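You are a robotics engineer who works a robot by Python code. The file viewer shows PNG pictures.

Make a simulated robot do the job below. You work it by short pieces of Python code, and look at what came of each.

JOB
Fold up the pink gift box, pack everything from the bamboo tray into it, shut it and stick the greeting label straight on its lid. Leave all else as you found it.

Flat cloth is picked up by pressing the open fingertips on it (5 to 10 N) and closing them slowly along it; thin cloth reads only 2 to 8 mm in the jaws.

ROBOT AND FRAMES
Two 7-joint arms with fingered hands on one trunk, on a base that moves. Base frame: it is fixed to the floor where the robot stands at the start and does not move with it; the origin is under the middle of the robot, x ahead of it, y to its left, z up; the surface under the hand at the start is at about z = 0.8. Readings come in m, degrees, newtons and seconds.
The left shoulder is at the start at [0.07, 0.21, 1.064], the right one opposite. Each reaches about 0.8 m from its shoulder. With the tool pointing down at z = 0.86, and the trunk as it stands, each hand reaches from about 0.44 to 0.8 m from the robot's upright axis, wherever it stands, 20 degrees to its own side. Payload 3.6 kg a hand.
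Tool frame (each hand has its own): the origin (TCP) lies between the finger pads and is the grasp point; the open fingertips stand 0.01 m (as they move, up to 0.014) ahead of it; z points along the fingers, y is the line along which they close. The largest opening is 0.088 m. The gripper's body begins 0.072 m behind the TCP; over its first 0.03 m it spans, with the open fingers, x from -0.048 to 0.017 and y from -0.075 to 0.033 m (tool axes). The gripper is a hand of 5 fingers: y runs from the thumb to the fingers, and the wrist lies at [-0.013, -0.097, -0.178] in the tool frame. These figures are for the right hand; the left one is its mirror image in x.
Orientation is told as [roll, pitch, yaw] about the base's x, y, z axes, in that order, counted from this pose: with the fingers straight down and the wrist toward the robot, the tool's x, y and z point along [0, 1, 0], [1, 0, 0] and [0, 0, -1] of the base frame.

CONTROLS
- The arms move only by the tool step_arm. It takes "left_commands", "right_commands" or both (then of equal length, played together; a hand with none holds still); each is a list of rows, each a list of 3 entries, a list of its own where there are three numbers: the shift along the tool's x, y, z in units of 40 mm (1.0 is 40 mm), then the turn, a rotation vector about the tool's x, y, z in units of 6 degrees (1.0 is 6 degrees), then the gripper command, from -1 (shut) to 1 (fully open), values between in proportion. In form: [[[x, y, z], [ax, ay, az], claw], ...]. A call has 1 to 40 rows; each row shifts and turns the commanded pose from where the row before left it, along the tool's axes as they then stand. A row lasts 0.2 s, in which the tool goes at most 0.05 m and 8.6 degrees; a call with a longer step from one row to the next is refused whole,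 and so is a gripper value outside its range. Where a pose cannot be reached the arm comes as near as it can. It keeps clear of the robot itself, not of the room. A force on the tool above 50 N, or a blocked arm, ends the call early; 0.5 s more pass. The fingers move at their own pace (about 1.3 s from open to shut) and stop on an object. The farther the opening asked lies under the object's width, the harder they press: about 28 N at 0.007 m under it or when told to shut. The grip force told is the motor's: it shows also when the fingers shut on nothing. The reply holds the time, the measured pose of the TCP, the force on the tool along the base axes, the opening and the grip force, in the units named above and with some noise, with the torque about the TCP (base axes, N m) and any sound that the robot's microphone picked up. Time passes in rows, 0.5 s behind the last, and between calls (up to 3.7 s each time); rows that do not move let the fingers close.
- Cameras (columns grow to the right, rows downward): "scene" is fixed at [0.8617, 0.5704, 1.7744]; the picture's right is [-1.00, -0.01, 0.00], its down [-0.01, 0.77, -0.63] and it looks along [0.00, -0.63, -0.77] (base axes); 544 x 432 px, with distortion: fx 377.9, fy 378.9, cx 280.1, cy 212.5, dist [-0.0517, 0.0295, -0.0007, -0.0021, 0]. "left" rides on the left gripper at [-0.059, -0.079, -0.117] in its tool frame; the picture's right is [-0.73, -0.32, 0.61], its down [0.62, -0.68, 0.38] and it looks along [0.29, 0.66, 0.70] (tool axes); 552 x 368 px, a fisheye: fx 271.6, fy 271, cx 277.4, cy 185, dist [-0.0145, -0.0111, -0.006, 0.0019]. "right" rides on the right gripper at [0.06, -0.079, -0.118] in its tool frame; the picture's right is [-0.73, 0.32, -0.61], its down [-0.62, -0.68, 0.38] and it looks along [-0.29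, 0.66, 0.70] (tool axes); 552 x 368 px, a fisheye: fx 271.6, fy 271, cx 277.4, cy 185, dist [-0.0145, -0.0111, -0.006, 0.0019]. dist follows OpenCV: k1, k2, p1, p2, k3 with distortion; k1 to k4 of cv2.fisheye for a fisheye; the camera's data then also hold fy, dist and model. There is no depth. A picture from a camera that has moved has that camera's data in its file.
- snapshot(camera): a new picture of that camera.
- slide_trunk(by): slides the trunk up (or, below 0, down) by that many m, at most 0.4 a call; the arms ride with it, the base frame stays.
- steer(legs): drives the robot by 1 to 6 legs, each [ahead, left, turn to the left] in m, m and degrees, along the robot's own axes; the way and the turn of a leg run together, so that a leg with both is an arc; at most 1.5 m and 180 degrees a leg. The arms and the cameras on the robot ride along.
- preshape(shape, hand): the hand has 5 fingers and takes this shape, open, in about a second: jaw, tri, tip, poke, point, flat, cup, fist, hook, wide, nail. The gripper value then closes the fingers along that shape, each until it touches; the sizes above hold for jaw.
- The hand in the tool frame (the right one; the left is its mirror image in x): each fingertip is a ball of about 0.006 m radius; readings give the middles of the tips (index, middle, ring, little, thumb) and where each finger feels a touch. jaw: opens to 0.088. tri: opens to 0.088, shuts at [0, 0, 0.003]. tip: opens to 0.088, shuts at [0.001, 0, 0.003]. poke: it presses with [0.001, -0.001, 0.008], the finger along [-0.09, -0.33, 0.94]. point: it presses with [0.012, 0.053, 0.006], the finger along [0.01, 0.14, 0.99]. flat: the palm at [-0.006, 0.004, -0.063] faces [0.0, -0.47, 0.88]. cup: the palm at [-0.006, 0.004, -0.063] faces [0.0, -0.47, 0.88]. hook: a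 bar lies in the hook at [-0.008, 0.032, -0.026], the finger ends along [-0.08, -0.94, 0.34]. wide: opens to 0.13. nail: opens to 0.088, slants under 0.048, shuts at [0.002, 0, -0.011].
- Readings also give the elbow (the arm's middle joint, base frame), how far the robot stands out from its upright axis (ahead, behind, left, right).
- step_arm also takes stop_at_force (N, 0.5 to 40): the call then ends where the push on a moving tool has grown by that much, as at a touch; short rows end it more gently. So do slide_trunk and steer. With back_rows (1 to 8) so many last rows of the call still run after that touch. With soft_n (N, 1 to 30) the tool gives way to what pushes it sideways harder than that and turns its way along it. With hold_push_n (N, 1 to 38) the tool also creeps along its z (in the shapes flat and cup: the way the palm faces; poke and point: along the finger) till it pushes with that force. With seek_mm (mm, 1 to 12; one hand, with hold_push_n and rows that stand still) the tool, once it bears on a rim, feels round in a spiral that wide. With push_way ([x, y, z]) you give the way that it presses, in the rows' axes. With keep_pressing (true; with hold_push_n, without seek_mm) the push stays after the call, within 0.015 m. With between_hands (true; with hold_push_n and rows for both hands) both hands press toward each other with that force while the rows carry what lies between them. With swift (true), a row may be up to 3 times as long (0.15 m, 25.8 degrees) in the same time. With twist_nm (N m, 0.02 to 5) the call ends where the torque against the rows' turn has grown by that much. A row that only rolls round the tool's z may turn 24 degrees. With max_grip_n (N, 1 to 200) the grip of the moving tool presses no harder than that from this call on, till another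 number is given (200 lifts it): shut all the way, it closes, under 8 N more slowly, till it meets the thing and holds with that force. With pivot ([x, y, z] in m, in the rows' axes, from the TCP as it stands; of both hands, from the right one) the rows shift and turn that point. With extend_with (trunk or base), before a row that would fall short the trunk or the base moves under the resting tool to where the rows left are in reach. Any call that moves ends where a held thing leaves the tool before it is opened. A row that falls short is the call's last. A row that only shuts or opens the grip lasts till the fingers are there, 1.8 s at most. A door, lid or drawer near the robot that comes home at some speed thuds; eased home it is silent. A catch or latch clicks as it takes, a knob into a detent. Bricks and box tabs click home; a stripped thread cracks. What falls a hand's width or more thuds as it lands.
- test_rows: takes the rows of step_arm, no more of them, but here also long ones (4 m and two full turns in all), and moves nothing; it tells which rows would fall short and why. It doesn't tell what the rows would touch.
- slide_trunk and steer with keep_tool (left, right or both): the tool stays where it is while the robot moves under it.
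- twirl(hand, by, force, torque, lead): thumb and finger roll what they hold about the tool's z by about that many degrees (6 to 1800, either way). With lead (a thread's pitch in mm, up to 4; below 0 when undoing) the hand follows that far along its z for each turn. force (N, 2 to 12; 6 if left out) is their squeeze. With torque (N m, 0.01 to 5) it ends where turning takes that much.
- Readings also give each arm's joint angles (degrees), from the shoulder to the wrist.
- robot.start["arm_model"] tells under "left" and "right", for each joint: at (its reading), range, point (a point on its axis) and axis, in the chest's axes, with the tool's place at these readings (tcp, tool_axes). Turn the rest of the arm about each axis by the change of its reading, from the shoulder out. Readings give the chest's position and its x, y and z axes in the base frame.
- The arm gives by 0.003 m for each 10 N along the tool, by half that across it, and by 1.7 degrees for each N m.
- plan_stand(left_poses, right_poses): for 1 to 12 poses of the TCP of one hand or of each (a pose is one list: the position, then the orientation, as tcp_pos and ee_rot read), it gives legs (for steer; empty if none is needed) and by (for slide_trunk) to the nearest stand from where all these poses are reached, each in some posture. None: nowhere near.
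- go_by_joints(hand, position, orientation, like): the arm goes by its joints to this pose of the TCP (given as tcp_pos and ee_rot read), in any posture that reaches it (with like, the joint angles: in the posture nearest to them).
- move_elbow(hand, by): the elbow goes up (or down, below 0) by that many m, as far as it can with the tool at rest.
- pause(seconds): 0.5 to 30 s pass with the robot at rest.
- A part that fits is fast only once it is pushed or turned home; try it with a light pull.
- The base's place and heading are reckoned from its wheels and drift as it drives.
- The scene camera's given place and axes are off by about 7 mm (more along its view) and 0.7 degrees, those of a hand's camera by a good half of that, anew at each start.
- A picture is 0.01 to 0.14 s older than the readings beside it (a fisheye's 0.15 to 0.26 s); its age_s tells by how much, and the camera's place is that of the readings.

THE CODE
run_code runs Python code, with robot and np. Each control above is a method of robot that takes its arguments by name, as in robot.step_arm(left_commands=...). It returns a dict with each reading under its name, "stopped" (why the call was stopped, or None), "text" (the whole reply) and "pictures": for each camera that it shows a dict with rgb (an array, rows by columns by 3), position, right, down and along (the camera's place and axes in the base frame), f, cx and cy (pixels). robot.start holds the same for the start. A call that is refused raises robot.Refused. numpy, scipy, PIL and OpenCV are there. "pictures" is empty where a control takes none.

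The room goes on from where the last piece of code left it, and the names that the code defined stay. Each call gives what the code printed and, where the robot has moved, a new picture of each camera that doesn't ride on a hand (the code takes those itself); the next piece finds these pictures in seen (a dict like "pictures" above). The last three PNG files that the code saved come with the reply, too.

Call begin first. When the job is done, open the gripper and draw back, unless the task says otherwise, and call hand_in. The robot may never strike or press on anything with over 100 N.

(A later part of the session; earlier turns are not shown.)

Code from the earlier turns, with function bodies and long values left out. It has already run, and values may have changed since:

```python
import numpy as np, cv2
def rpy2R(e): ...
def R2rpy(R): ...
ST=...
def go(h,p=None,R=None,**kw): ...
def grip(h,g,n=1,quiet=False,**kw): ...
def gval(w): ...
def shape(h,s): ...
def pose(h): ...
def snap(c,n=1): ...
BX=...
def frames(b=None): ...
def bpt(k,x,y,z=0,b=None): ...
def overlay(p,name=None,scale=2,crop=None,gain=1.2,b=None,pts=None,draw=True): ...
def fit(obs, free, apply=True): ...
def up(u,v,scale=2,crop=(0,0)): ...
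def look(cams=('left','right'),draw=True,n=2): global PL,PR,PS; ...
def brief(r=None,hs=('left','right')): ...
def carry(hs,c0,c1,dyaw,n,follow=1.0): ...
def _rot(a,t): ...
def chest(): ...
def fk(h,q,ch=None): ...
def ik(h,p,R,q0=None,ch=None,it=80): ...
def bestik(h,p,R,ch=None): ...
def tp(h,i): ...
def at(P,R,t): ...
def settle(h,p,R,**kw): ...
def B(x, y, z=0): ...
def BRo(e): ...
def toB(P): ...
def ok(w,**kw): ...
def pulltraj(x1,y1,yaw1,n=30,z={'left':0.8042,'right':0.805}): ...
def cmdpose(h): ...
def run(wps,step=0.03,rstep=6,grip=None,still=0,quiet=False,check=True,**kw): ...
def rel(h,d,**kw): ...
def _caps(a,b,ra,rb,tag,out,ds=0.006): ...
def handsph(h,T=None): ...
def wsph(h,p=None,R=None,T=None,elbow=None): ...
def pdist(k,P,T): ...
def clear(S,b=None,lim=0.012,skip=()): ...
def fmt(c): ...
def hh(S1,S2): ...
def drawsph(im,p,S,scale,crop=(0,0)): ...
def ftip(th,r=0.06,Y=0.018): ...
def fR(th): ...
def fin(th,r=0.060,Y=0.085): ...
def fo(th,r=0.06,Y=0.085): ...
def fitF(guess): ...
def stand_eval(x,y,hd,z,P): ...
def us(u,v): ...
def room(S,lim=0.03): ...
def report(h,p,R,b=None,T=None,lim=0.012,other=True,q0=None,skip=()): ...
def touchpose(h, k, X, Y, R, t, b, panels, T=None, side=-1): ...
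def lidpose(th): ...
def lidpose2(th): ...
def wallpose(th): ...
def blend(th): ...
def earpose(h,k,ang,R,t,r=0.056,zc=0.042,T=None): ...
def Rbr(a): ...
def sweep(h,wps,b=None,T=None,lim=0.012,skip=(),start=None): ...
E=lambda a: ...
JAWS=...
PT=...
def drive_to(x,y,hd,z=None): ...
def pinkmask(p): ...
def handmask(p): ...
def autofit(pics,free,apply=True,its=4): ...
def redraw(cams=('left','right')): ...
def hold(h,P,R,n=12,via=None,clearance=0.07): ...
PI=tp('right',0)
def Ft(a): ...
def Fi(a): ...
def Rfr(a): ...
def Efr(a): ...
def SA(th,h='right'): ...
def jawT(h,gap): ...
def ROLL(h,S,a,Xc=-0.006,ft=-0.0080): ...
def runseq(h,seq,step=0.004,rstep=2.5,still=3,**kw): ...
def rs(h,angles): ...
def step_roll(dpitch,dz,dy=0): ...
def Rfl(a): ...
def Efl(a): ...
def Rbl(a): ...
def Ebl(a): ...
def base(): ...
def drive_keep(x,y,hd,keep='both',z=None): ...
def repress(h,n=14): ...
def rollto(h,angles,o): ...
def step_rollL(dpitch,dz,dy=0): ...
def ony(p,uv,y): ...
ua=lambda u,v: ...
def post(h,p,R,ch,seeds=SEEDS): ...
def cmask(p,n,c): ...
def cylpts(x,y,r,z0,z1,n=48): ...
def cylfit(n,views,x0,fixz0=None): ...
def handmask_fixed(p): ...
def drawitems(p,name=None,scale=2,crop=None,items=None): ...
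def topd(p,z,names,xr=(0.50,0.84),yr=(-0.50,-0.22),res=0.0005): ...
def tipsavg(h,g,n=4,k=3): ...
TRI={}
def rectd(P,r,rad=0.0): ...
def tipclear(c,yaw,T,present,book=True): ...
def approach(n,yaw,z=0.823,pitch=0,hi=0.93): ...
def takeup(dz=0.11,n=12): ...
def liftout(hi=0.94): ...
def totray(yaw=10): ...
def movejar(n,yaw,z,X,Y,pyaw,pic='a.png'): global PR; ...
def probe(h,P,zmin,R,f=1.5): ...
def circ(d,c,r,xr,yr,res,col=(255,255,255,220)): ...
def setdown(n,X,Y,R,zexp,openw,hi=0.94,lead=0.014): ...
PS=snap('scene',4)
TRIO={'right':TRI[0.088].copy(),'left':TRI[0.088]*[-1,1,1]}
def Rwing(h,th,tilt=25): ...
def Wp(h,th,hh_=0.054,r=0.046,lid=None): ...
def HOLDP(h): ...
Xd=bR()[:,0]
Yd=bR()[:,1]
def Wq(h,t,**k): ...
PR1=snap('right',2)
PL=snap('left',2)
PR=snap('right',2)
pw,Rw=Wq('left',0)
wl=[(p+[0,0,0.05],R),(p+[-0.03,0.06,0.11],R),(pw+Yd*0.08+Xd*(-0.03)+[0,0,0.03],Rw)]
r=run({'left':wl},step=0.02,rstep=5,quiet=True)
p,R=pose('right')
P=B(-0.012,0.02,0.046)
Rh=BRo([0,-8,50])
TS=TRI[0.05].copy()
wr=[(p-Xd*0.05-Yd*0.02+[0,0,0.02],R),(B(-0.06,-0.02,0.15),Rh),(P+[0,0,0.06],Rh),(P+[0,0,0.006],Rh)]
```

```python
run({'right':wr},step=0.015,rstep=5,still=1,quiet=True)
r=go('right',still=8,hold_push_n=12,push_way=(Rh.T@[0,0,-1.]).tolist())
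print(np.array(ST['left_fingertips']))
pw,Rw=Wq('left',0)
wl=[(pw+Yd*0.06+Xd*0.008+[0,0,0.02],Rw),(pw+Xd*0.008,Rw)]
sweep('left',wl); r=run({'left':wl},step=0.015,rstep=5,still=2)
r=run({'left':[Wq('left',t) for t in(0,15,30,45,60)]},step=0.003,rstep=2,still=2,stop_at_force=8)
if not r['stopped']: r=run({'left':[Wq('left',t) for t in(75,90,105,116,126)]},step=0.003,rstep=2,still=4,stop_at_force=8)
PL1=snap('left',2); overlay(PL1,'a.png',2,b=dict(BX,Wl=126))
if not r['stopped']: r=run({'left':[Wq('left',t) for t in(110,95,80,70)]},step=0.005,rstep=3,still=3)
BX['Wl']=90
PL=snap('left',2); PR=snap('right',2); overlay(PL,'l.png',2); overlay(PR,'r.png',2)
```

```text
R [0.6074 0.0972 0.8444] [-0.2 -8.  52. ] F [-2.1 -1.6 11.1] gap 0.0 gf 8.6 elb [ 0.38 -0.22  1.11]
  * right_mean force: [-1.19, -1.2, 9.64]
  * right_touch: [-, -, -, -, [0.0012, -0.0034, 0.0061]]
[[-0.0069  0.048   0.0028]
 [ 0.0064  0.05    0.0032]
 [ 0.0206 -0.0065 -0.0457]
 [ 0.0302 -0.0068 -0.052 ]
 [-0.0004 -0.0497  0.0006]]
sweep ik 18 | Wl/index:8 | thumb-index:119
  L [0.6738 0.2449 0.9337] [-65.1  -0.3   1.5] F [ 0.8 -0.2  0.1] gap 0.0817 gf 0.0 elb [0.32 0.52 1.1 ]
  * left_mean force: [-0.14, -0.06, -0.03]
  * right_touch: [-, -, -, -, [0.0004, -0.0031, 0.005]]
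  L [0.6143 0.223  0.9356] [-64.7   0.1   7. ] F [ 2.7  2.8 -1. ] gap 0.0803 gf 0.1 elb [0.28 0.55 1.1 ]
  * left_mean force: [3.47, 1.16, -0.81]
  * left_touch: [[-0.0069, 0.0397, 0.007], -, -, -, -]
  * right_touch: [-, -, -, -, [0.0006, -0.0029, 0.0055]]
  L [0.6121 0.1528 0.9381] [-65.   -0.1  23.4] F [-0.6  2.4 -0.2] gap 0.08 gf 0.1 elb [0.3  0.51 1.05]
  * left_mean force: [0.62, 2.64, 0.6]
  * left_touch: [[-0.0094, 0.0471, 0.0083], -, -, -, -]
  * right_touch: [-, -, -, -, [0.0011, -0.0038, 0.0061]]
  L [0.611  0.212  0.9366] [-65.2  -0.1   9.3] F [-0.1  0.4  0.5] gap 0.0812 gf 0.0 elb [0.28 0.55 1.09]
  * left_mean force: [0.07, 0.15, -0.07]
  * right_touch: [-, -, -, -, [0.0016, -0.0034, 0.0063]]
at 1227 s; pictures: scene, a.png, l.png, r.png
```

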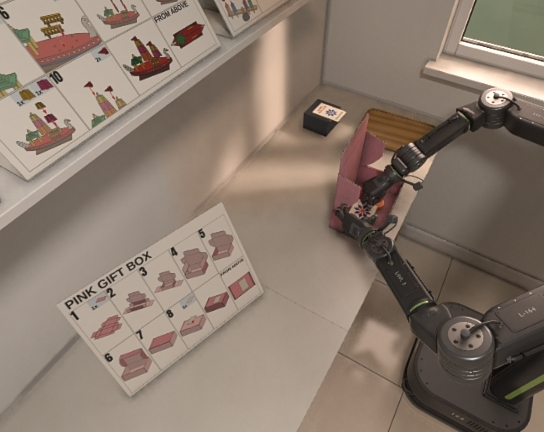

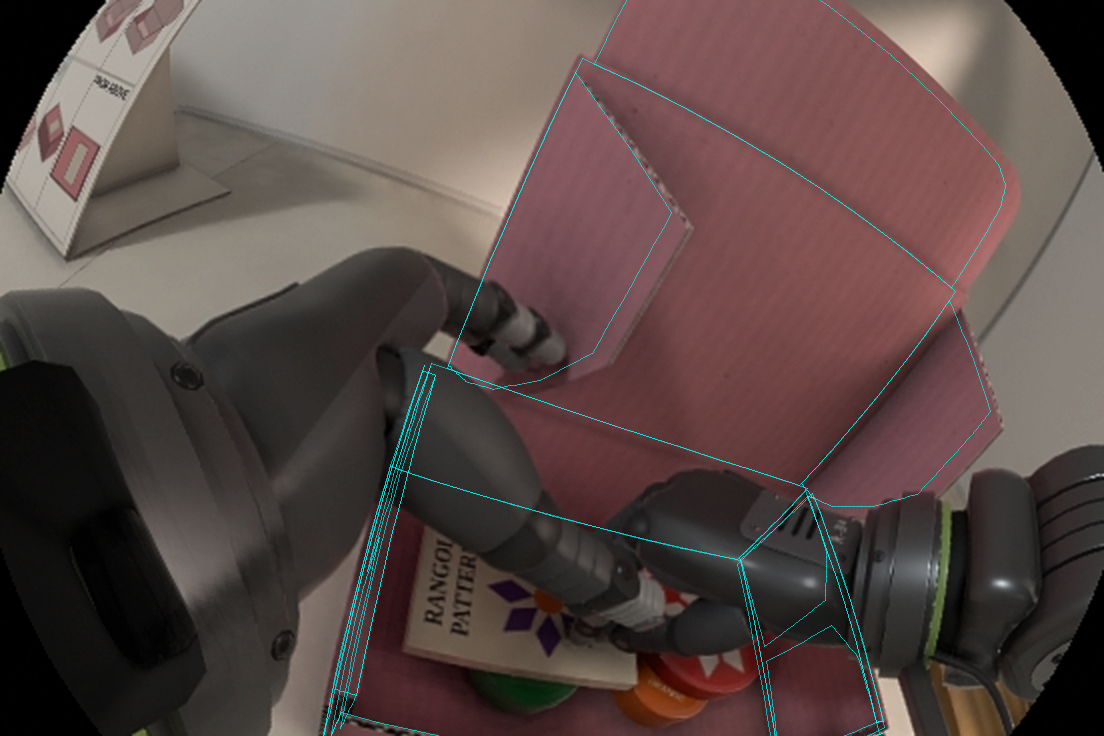

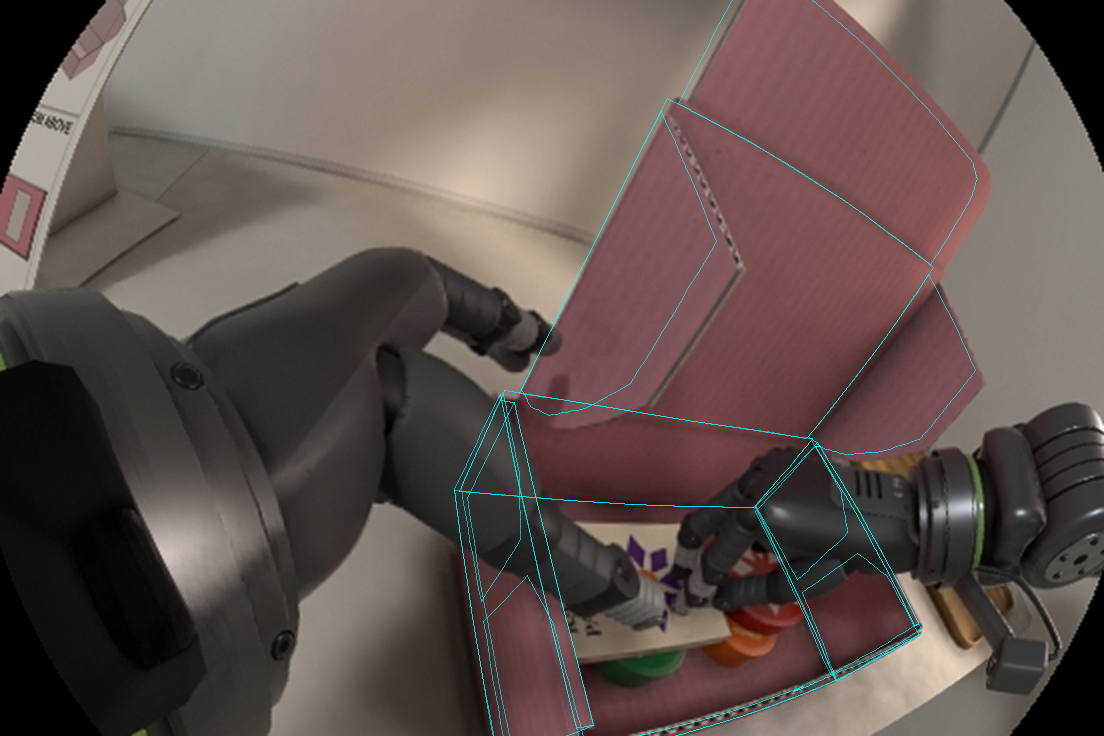

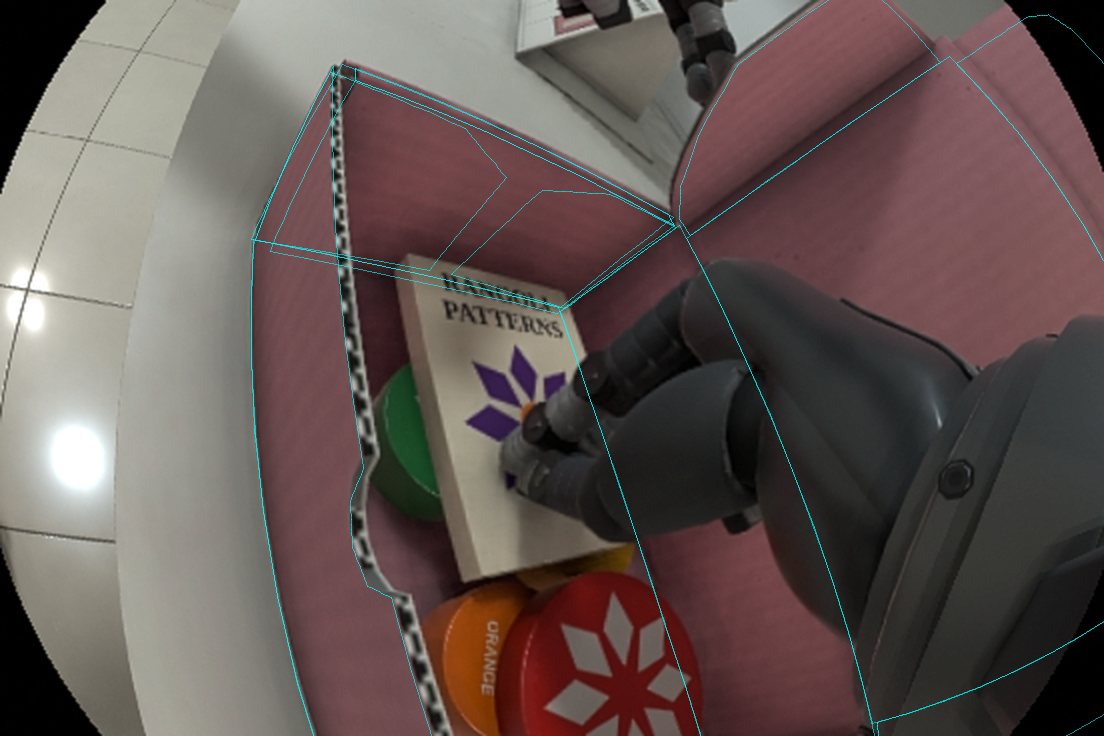

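```python
fit([(PL,up(742,268),'Wl',0.280,0.181),(PL,up(652,404),'Wl',0.224,0.181),(PL,up(982,380),'Wr',0.280,-0.181),(PL,up(943,268),'lid',0.310,-0.112),(PL,up(667,99),'lid',0.310,0.112),(PR,up(937,38),'lid',0.310,0.112),(PR,up(736,62),'Wl',0.224,0.181)],['lid','Wl','Wr','B'])
overlay(PL,'l.png',2); overlay(PR,'r.png',2)
```

```text
{'lid': np.float64(-3.5376), 'Wl': np.float64(95.1121), 'Wr': np.float64(94.0995), 'B': np.float64(91.7008)} res [2.  0.3 0.  3.5 5.7 5.6 0.9]
at 1227 s; pictures: l.png, r.png
```

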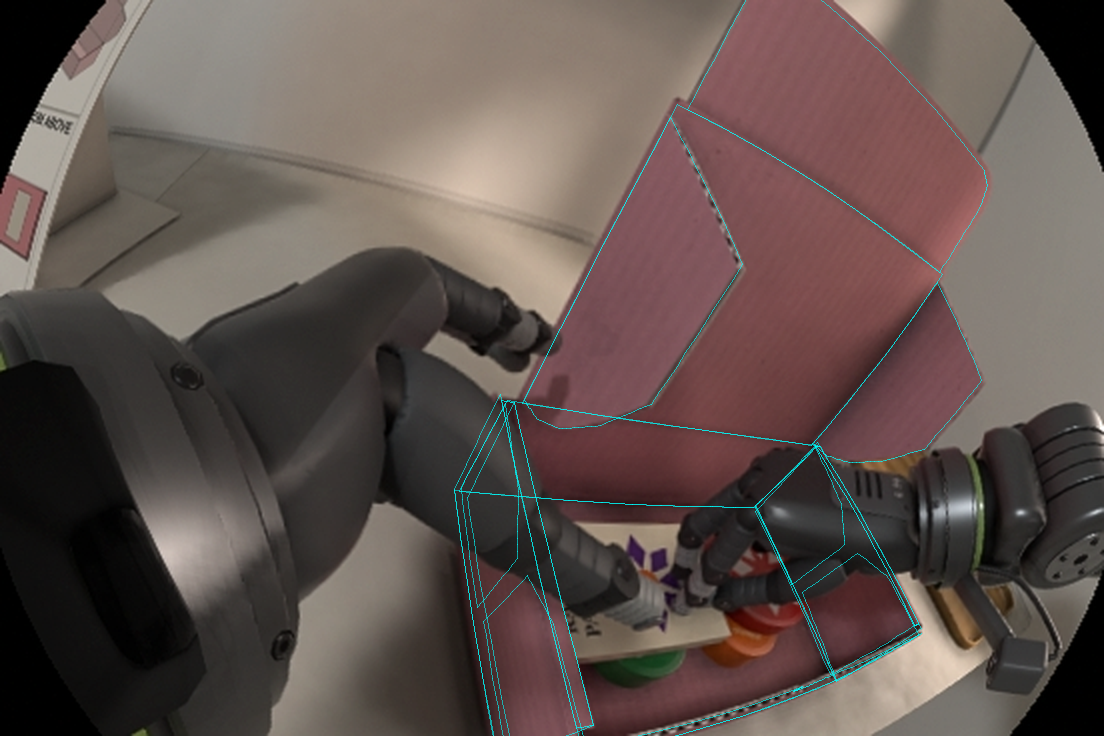

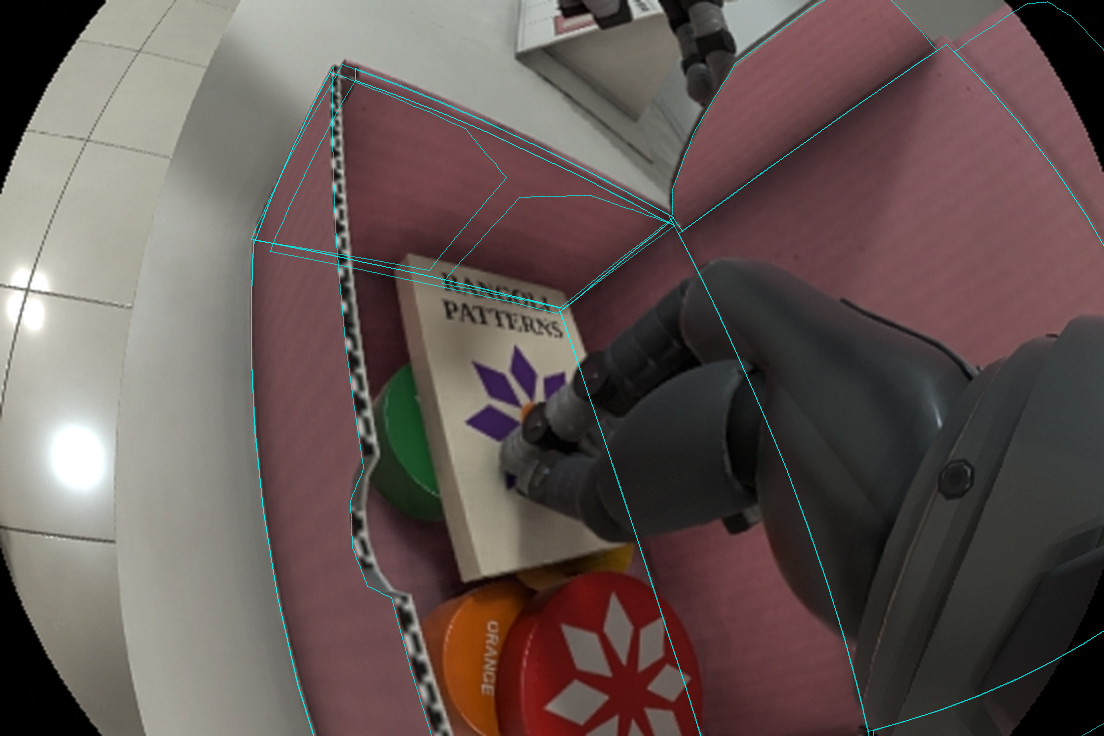

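```python
BX.update(B=89.5,lid=-0.5)
def bl(lam,t):  # lam = lid's lean from the vertical
    return dict(BX,lid=lam+90-BX['B'],tuck=t)
TPIN=np.array([[0.007,0.0075,0.003],[-0.007,0.0075,0.003],[-0.021,-0.0055,-0.046],[-0.03,-0.007,-0.051],[0,-0.0075,0.003]])
def TKP(t,Y=0.0,r=0.05,lam=None):
    lam=np.interp(t,[0,30,92],[-1,9,12]) if lam is None else lam; lead=np.interp(t,[0,15,40,70,92],[0,10,2,-15,-28]); b=bl(lam,t)
    R=BRo([0,-(lam+t+lead),0]); return at(bpt('tuck',0.310+r,Y,0,b),R,[0,0,0.003])+(b,)
def TKF(lam,t,r=0.045,Y=0.0,yaw=15):
    b=bl(lam,t); R=BRo([0,np.interp(lam+t,[60,120,170],[-5,-18,-42]),yaw])
    return at(bpt('tuck',0.310+r,Y,-0.0073,b),R,PI)+(b,)
PIL=np.array([-0.0113,0.053,0.0003])
def BST(yaw=-80,pitch=-15,Y=0.01,z=0.062,dx=0.0):
    R=BRo([0,pitch,yaw]); return at(B(0.079+0.0014+0.0062+dx,Y,z),R,PIL)
for h,P,T in (('right',[TKP(t) for t in(0,40,70,92)],TPIN),('right',[TKF(*a) for a in((5,57),(45,72),(61,100),(72,100,0.035))],PT['right'])):
    for p,R,b in P: print(p.round(3),R2rpy(R).round(),fmt(clear(wsph(h,p,R,T),b)))
for yaw,pit in((-80,-15),(-90,-20),(-70,-10)):
    p,R=BST(yaw,pit); S=wsph('left',p,R,PT['left']); print(yaw,pit,p.round(3),fmt(clear(S,bl(48,72),lim=0.02)),'|',hh(S,wsph('right',*TKF(48,72)[:2],PT['right'])))
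P=[('right',*TKP(t)[:2]) for t in(0,40,92)]+[('right',*TKF(*a)[:2]) for a in((5,57),(45,72),(72,100,0.035))]+[('left',*BST(-80,-15)),('left',*BST(-90,-20))]
for s in [(0.025,0.10,0,1.135),(0.025,0.18,-12,1.135),(0.06,0.2,-15,1.135),(0.03,0.25,-22,1.135),(0.03,0.25,-22,1.2),(0.0,0.25,-15,1.135)]: stand_eval(*s,P)
```

```text
[0.704 0.08  1.086] [-0.  1.  2.] tuck/thumb:0 tuck/index:1 tuck/middle:1 tuck/ring:10
[0.635 0.078 1.065] [ -0. -51.   2.] tuck/thumb:0 tuck/index:1 tuck/middle:1 tuck/ring:10
[0.619 0.077 1.039] [  0. -66.   2.] tuck/thumb:0 tuck/middle:1 tuck/index:1
[0.617 0.077 1.018] [ -0. -76.   2.] tuck/thumb:-1 tuck/index:-0 tuck/middle:-0
[0.604 0.052 1.055] [ 0. -5. 17.] tuck/index:1 tuck/thumb:7
[0.505 0.05  0.958] [ -0. -17.  17.] tuck/index:-0
[0.509 0.052 0.882] [  0. -38.  17.] tuck/index:-1
[0.509 0.053 0.858] [  0. -42.  17.] tuck/index:-1 F/index:12
-80 -15 [0.707 0.142 0.849] lid/thumb:-11 B/thumb:-8 B/index:-1 lid/index:-1 Wl/thumb:7 lid/middle:9 B/middle:9 Tl/thumb:14 Il/thumb:14 lid/palm:17 Bl/thumb:18 Sl/thumb:20 | palm-index:160
-90 -20 [0.717 0.14  0.844] B/thumb:-4 lid/thumb:-2 B/index:-0 lid/index:-0 Wl/thumb:8 Tl/thumb:13 Il/thumb:13 Bl/thumb:15 Sl/thumb:16 lid/middle:17 B/middle:17 lid/palm:20 | index-index:168
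-70 -10 [0.698 0.142 0.853] lid/thumb:-12 B/index:-2 lid/index:-2 B/thumb:0 lid/middle:3 B/middle:3 Wl/camera:10 lid/camera:10 Wl/thumb:11 lid/ring:14 B/ring:14 lid/palm:15 Wl/palm:20 | camera-index:128
(0.025, 0.1, 0, 1.135)    14    17    29    25    12    20   -14   -42
(0.025, 0.18, -12, 1.135)    17    23    31    26    18    25    35   -13
(0.06, 0.2, -15, 1.135)    19    21    35    26    13    20    37    31
(0.03, 0.25, -22, 1.135)    -7    30    33    29    26    32    38    29
(0.03, 0.25, -22, 1.2)     6    34    33    33    29    42    43    -8
(0.0, 0.25, -15, 1.135)   -12    30    34    28    27    32    -7   -34
at 1227 s; pictures: none, as the robot has not moved
```

```python
p,R=pose('left')
run({'left':[(p+Yd*0.06-Xd*0.03,R),(np.array([0.52,0.42,0.98]),rpy2R([-10,-20,-60]))]},step=0.025,quiet=True)
p,R=pose('right')
w=[(p+[0,0,0.05],R),(p+[-0.04,0,0.12],R),(np.array([0.54,0.05,1.06]),rpy2R([0,-10,15]))]
sweep('right',w); run({'right':w},step=0.02,quiet=True)
drive_keep(0.06,0.2,-15,'both')
grip('right',gval(0.03),1,quiet=True)
look(); autofit([PL,PR],['x','y','yaw'],its=4); autofit([PL,PR],['x','y','yaw','lid','F'],its=3); redraw()
print(ST['left_joint angles'],ST['right_joint angles'])
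```

```text
sweep ik 13 |  | index-index:248
None
  L [0.5191 0.4198 0.9796] [ -9.7 -19.8 -60.3] F [-0.4  0.1 -0.7] gap 0.0812 gf 0.0 elb [0.21 0.69 1.13]
  R [0.5394 0.0516 1.0609] [-0.2 -9.9 15.2] F [-0.  -0.6  0.2] gap 0.0 gf 7.6 elb [ 0.27 -0.24  1.22]
(array([0.0566, 0.1975, 0.    ]), -14.799999999999997) [0.0586 0.1999 1.1434]
{'x': 0.6199, 'y': 0.0788, 'yaw': 1.9} n [247, 183] med 0.75
{'x': 0.6202, 'y': 0.0787, 'yaw': 1.8, 'lid': 0.2, 'F': 86.9} n [244, 186] med 0.71
[100.1, 104.0, -104.6, 118.6, -47.2, 47.3, 130.5] [107.7, 37.8, -95.5, 118.2, 65.0, -60.5, 61.0]
at 1247 s; pictures: scene, s.png, l.png, r.png
```

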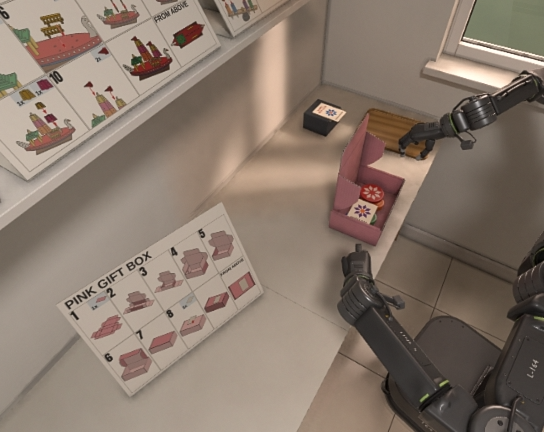

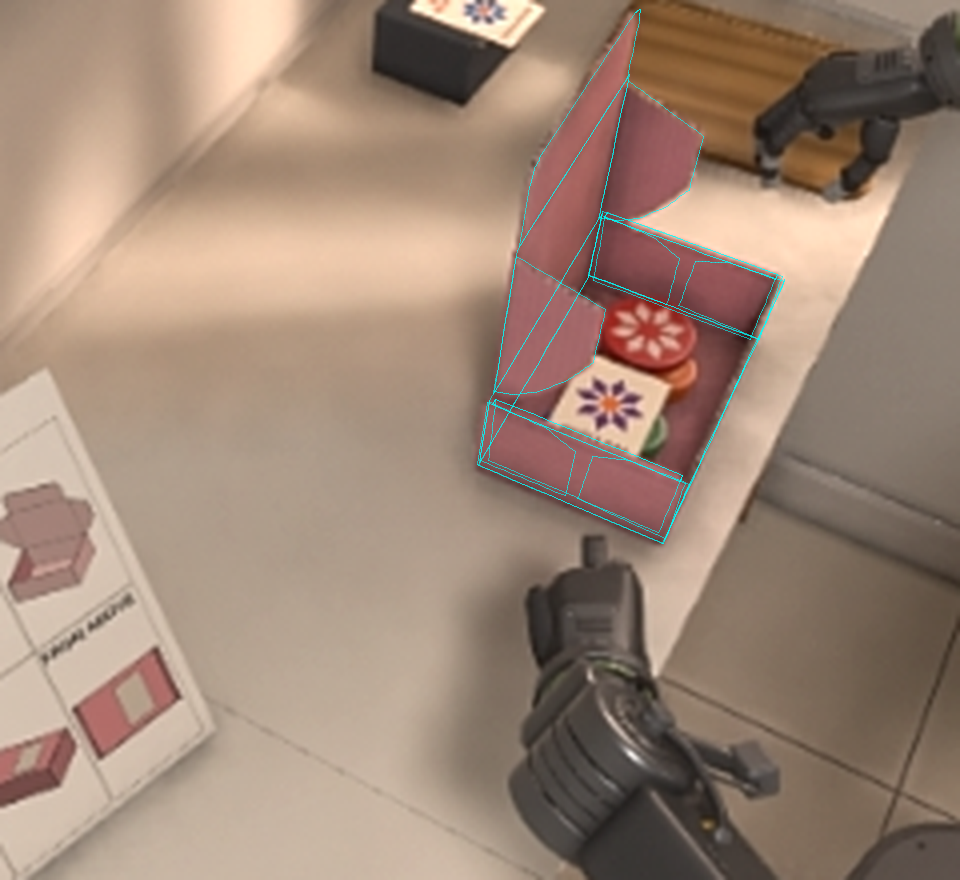

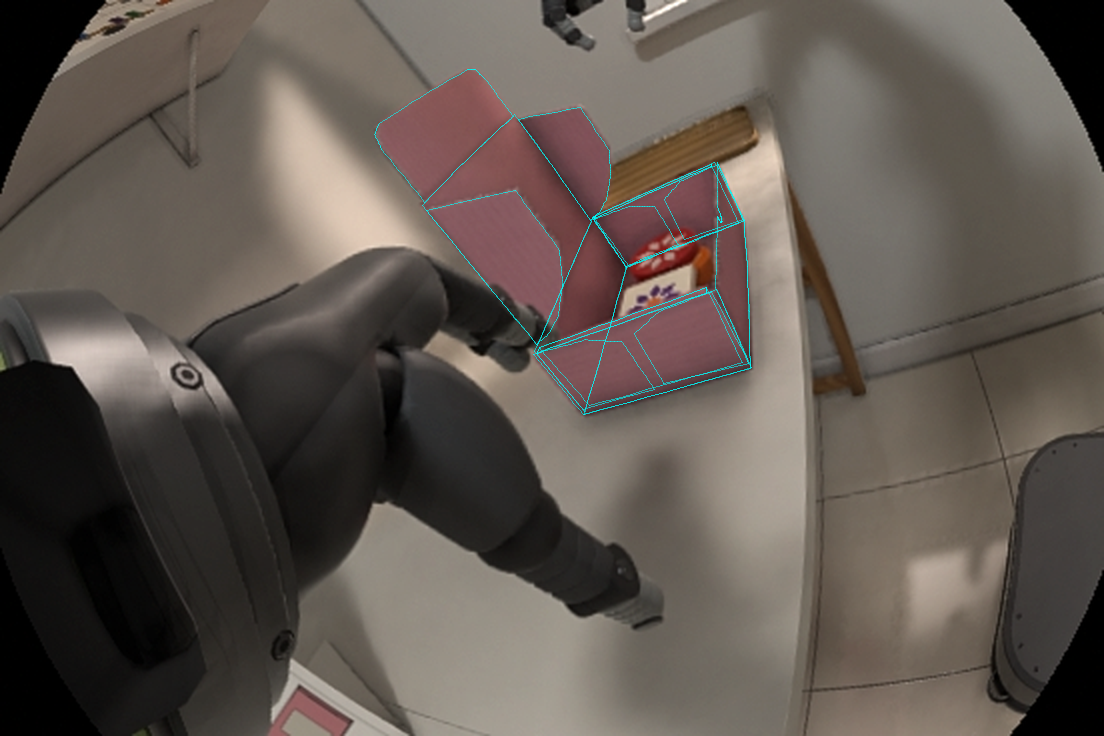

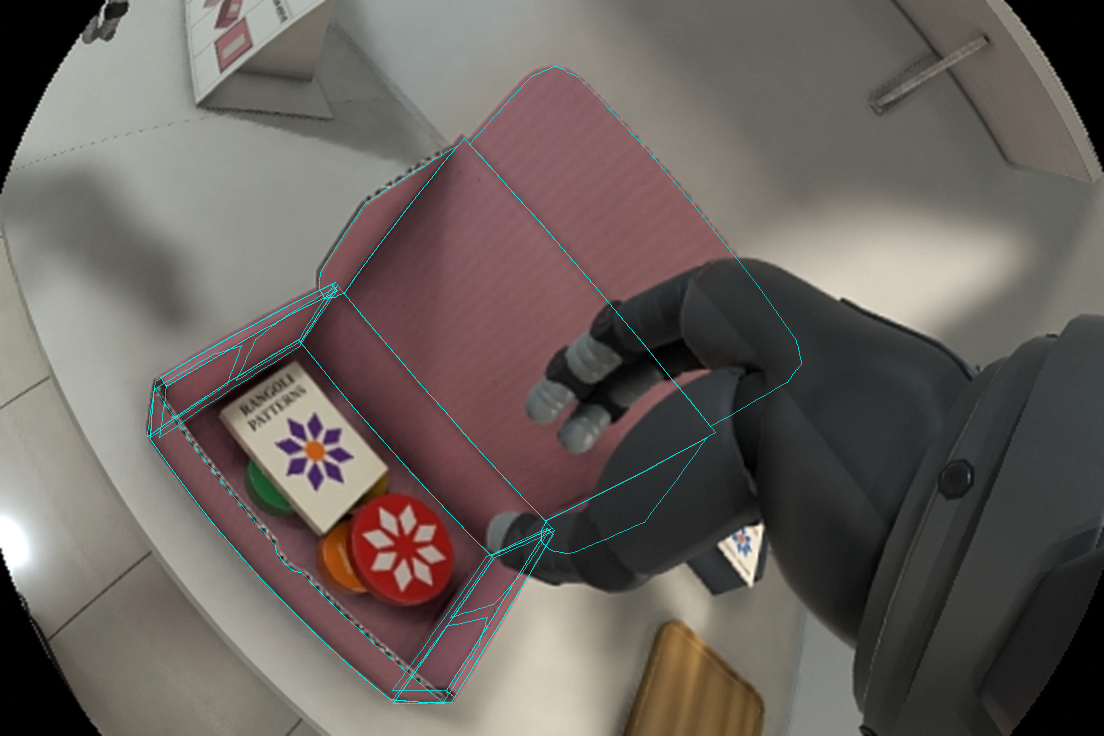

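```python
p0,R0_,b=TKP(0,lam=-0.3)
w=[(np.array([0.60,0.07,1.14]),rpy2R([0,-8,8])),(p0+[0,0,0.05],R0_),(p0,R0_)]
sweep('right',w)
seq=[TKP(t)[:2] for t in(8,15,30,45,60,75,90)]
print(ok({'right':w+seq}))
r=run({'right':w[:2]},step=0.02,still=2)
r=run({'right':w[2:]},step=0.005,still=2,stop_at_force=2)
look()
```

```text
sweep ik 15 | tuck/ring:11 | camera-middle:294
True
  R [0.7    0.0796 1.1356] [0.  0.5 1.7] F [-0.5  0.3  0.1] gap 0.03 gf 0.1 elb [ 0.36 -0.08  1.24]
  * right_mean force: [0.82, -1.11, -0.1]
  R [0.702  0.0815 1.0855] [-0.   0.3  1.8] F [-0.5  0.1  0.6] gap 0.03 gf 0.0 elb [ 0.36 -0.09  1.22]
  * right_mean force: [-0.08, 0.05, -0.45]
at 1257 s; pictures: scene, s.png, l.png, r.png
```

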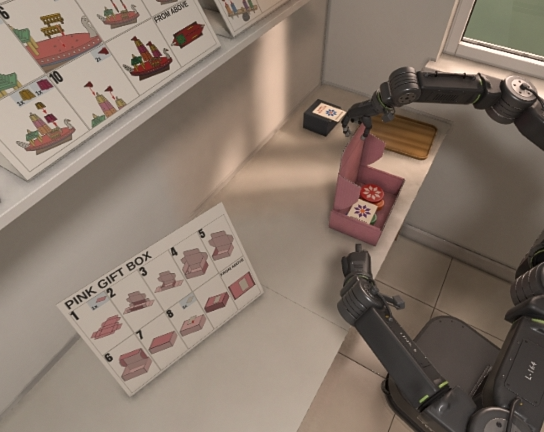

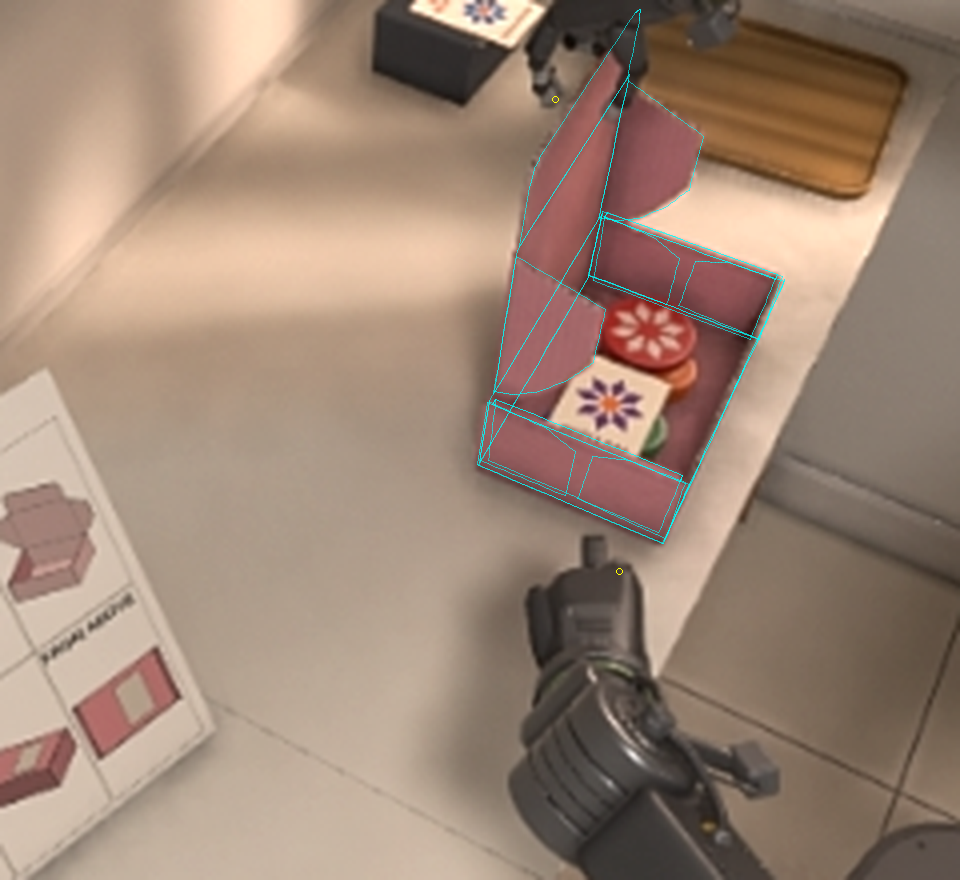

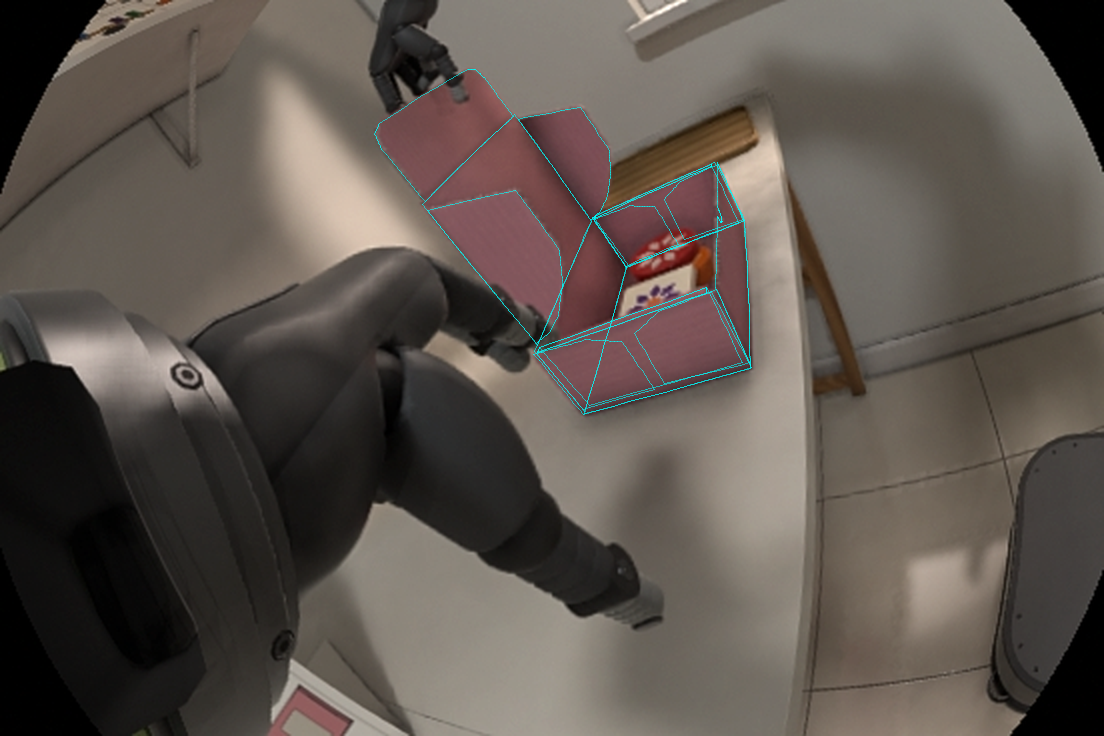

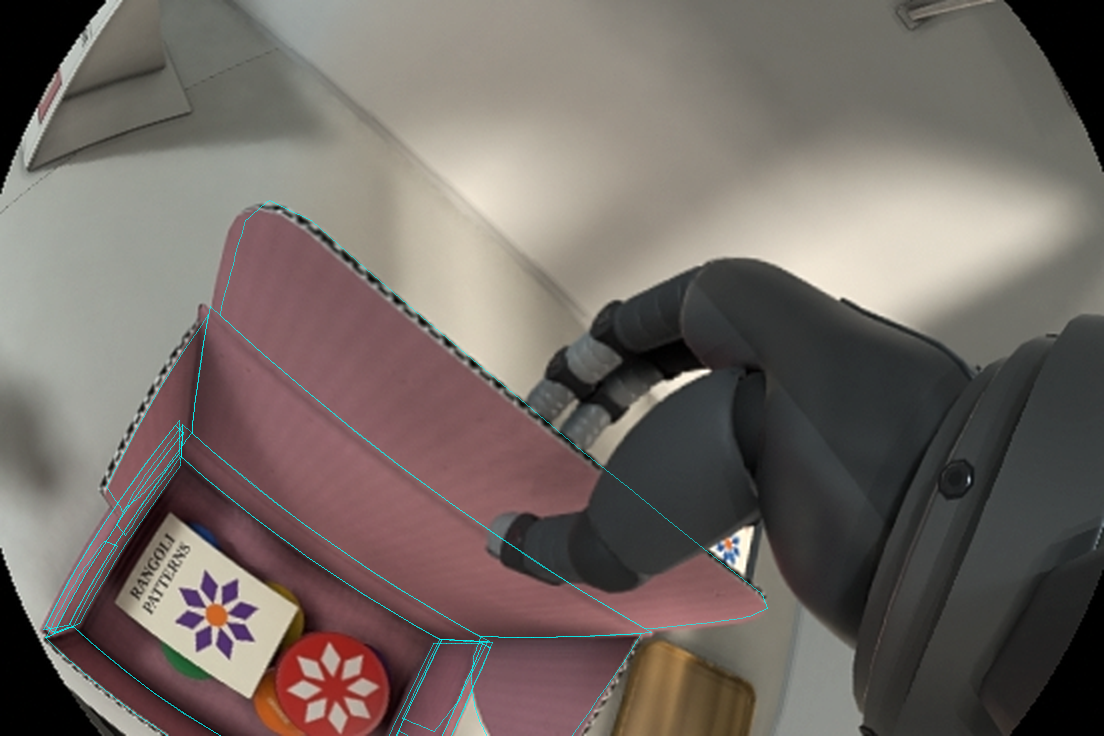

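```python
r=grip('right',-1,5,max_grip_n=16)
r=run({'right':[TKP(t)[:2] for t in(8,15,30,45)]},step=0.003,rstep=2.5,still=3,stop_at_force=10)
sv=dict(BX); BX.update(TKP(45)[2])
look(); autofit([PL,PR,PS],['x','y','yaw','lid','tuck'],its=4,apply=False)
```

```text
R [0.7018 0.0804 1.0865] [-0.   0.3  1.8] F [1.  0.3 0.4] gap 0.0 gf 16.1 elb [ 0.36 -0.09  1.22]
  * right_mean force: [0.12, 0.15, 0.18]
  * right_touch: [[0.0052, -0.002, 0.0029], [-0.0059, 0.0004, 0.003], -, -, [0.0, -0.0037, 0.0019]]
  R [0.6341 0.0796 1.0737] [  0.3 -48.    1.9] F [-0.7  0.5  4.7] gap 0.0 gf 16.3 elb [ 0.32 -0.21  1.17]
  * right_touch: [[0.0076, -0.0005, 0.003], [-0.008, 0.0018, 0.0019], -, -, [0.0004, -0.0034, 0.0031]]
  STOPPED: stopped in row 29 (right hand): the force on the tool changed by as much as was asked; the commanded pose now lies on the row's line, as far along as 
{'x': 0.6224, 'y': 0.0843, 'yaw': 3.0, 'lid': 17.4, 'tuck': 9.3} n [221, 37, 314] med 0.66
at 1270 s; pictures: scene, s.png, l.png, r.png
```

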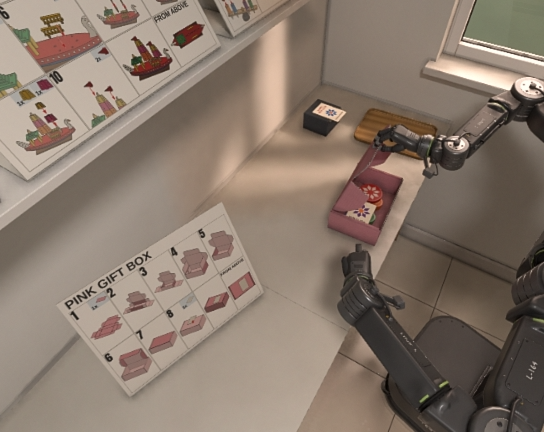

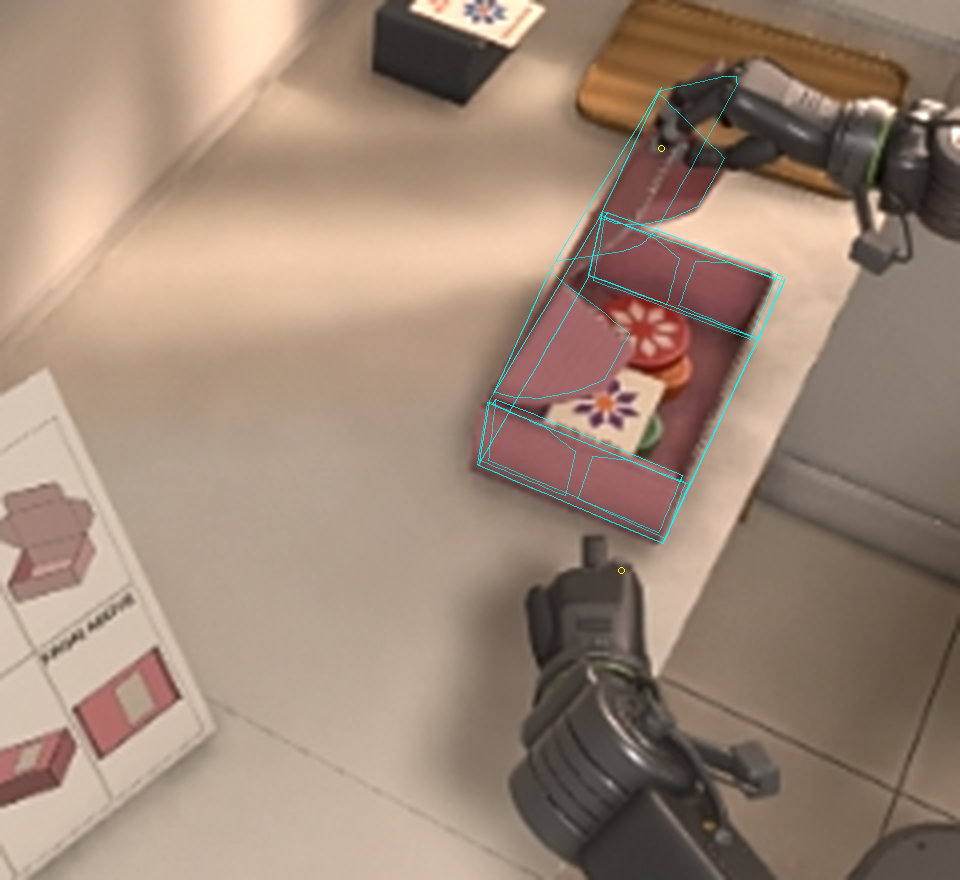

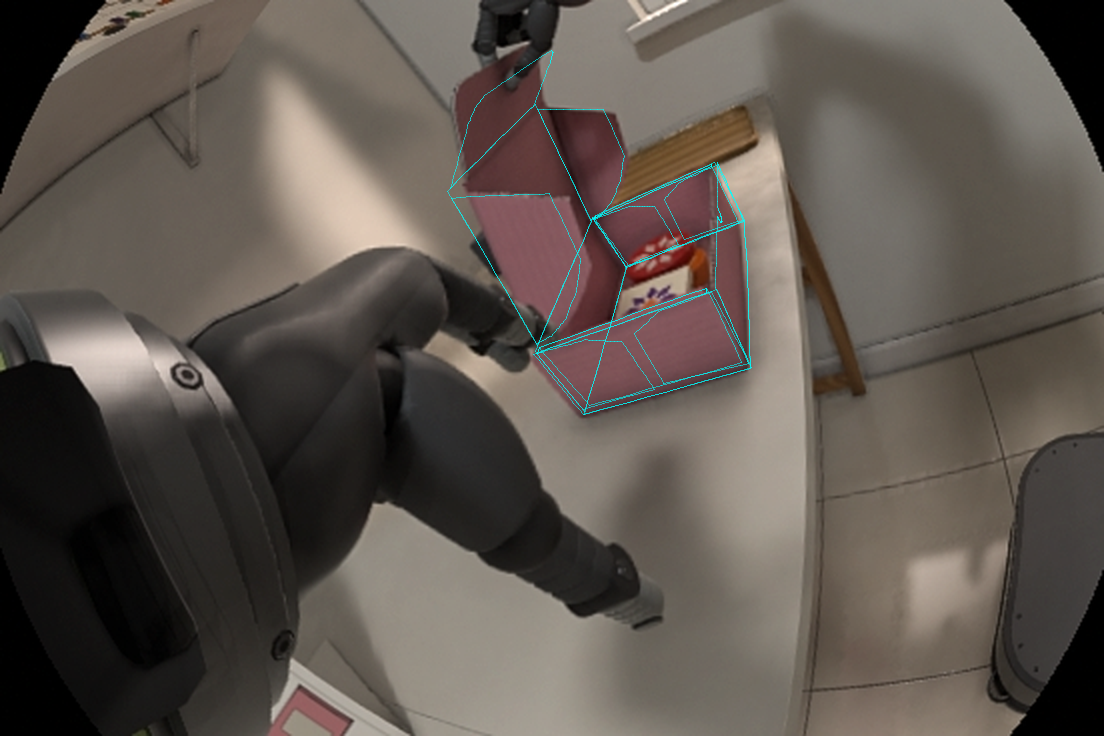

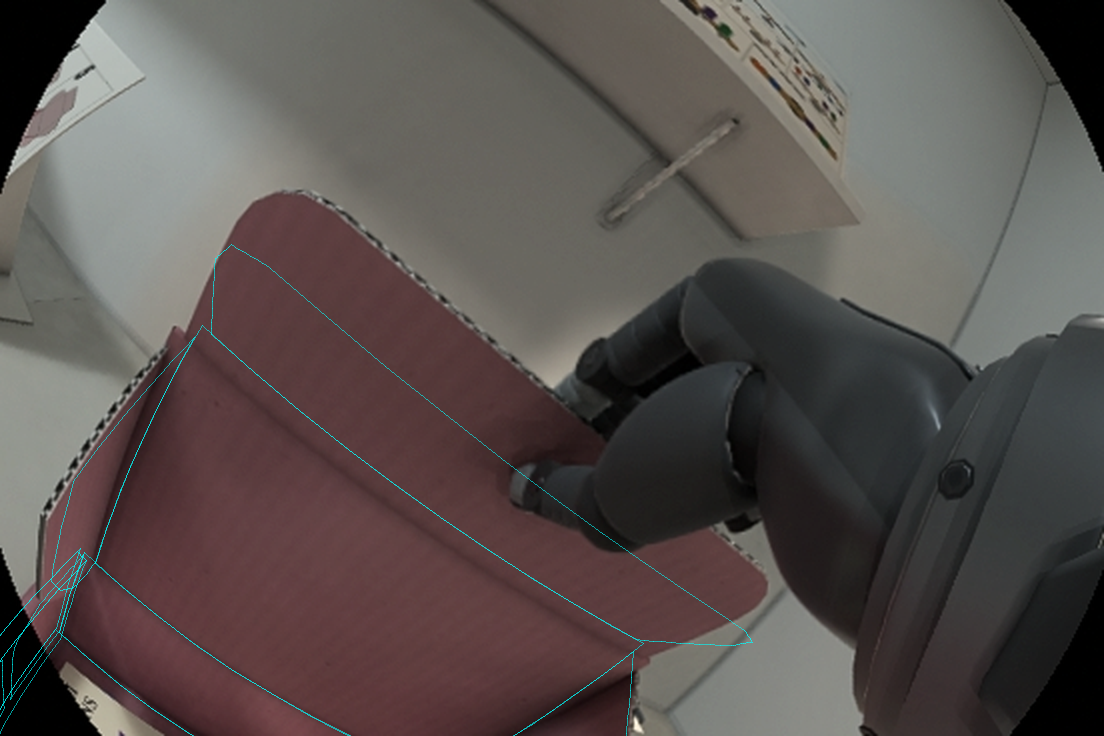

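```python
BX.update(lid=17,tuck=10,x=0.6235)
fit([(PR,up(177,327),'lid',0.310,0.112),(PR,up(649,661),'lid',0.310,-0.112),(PR,up(42,517),'Wl',0.280,0.181),(PR,up(305,191),'tuck',0.382,0.089),(PR,up(762,567),'tuck',0.382,-0.089),(PL,up(568,197),'Wl',0.280,0.181),(PL,up(618,114),'Wr',0.280,-0.181),(PL,up(748,368),'floor',-0.080,0.124),(PL,up(582,413),'floor',0.080,0.124)],['x','y','yaw','lid','tuck','B'])
redraw()
T=frames()['tuck']; p,R=pose('right'); print('pinch in tuck frame',(p+R@[0,0,0.003]-T[:3,3])@T[:3,:3])
```

```text
{'x': np.float64(0.6217), 'y': np.float64(0.0826), 'yaw': np.float64(2.61), 'lid': np.float64(12.5939), 'tuck': np.float64(14.2486), 'B': np.float64(92.2286)} res [3.7 2.5 4.7 6.9 2.9 0.8 1.3 2.3 3.1]
pinch in tuck frame [ 0.3592 -0.0035 -0.0018]
at 1270 s; pictures: s.png, l.png, r.png
```

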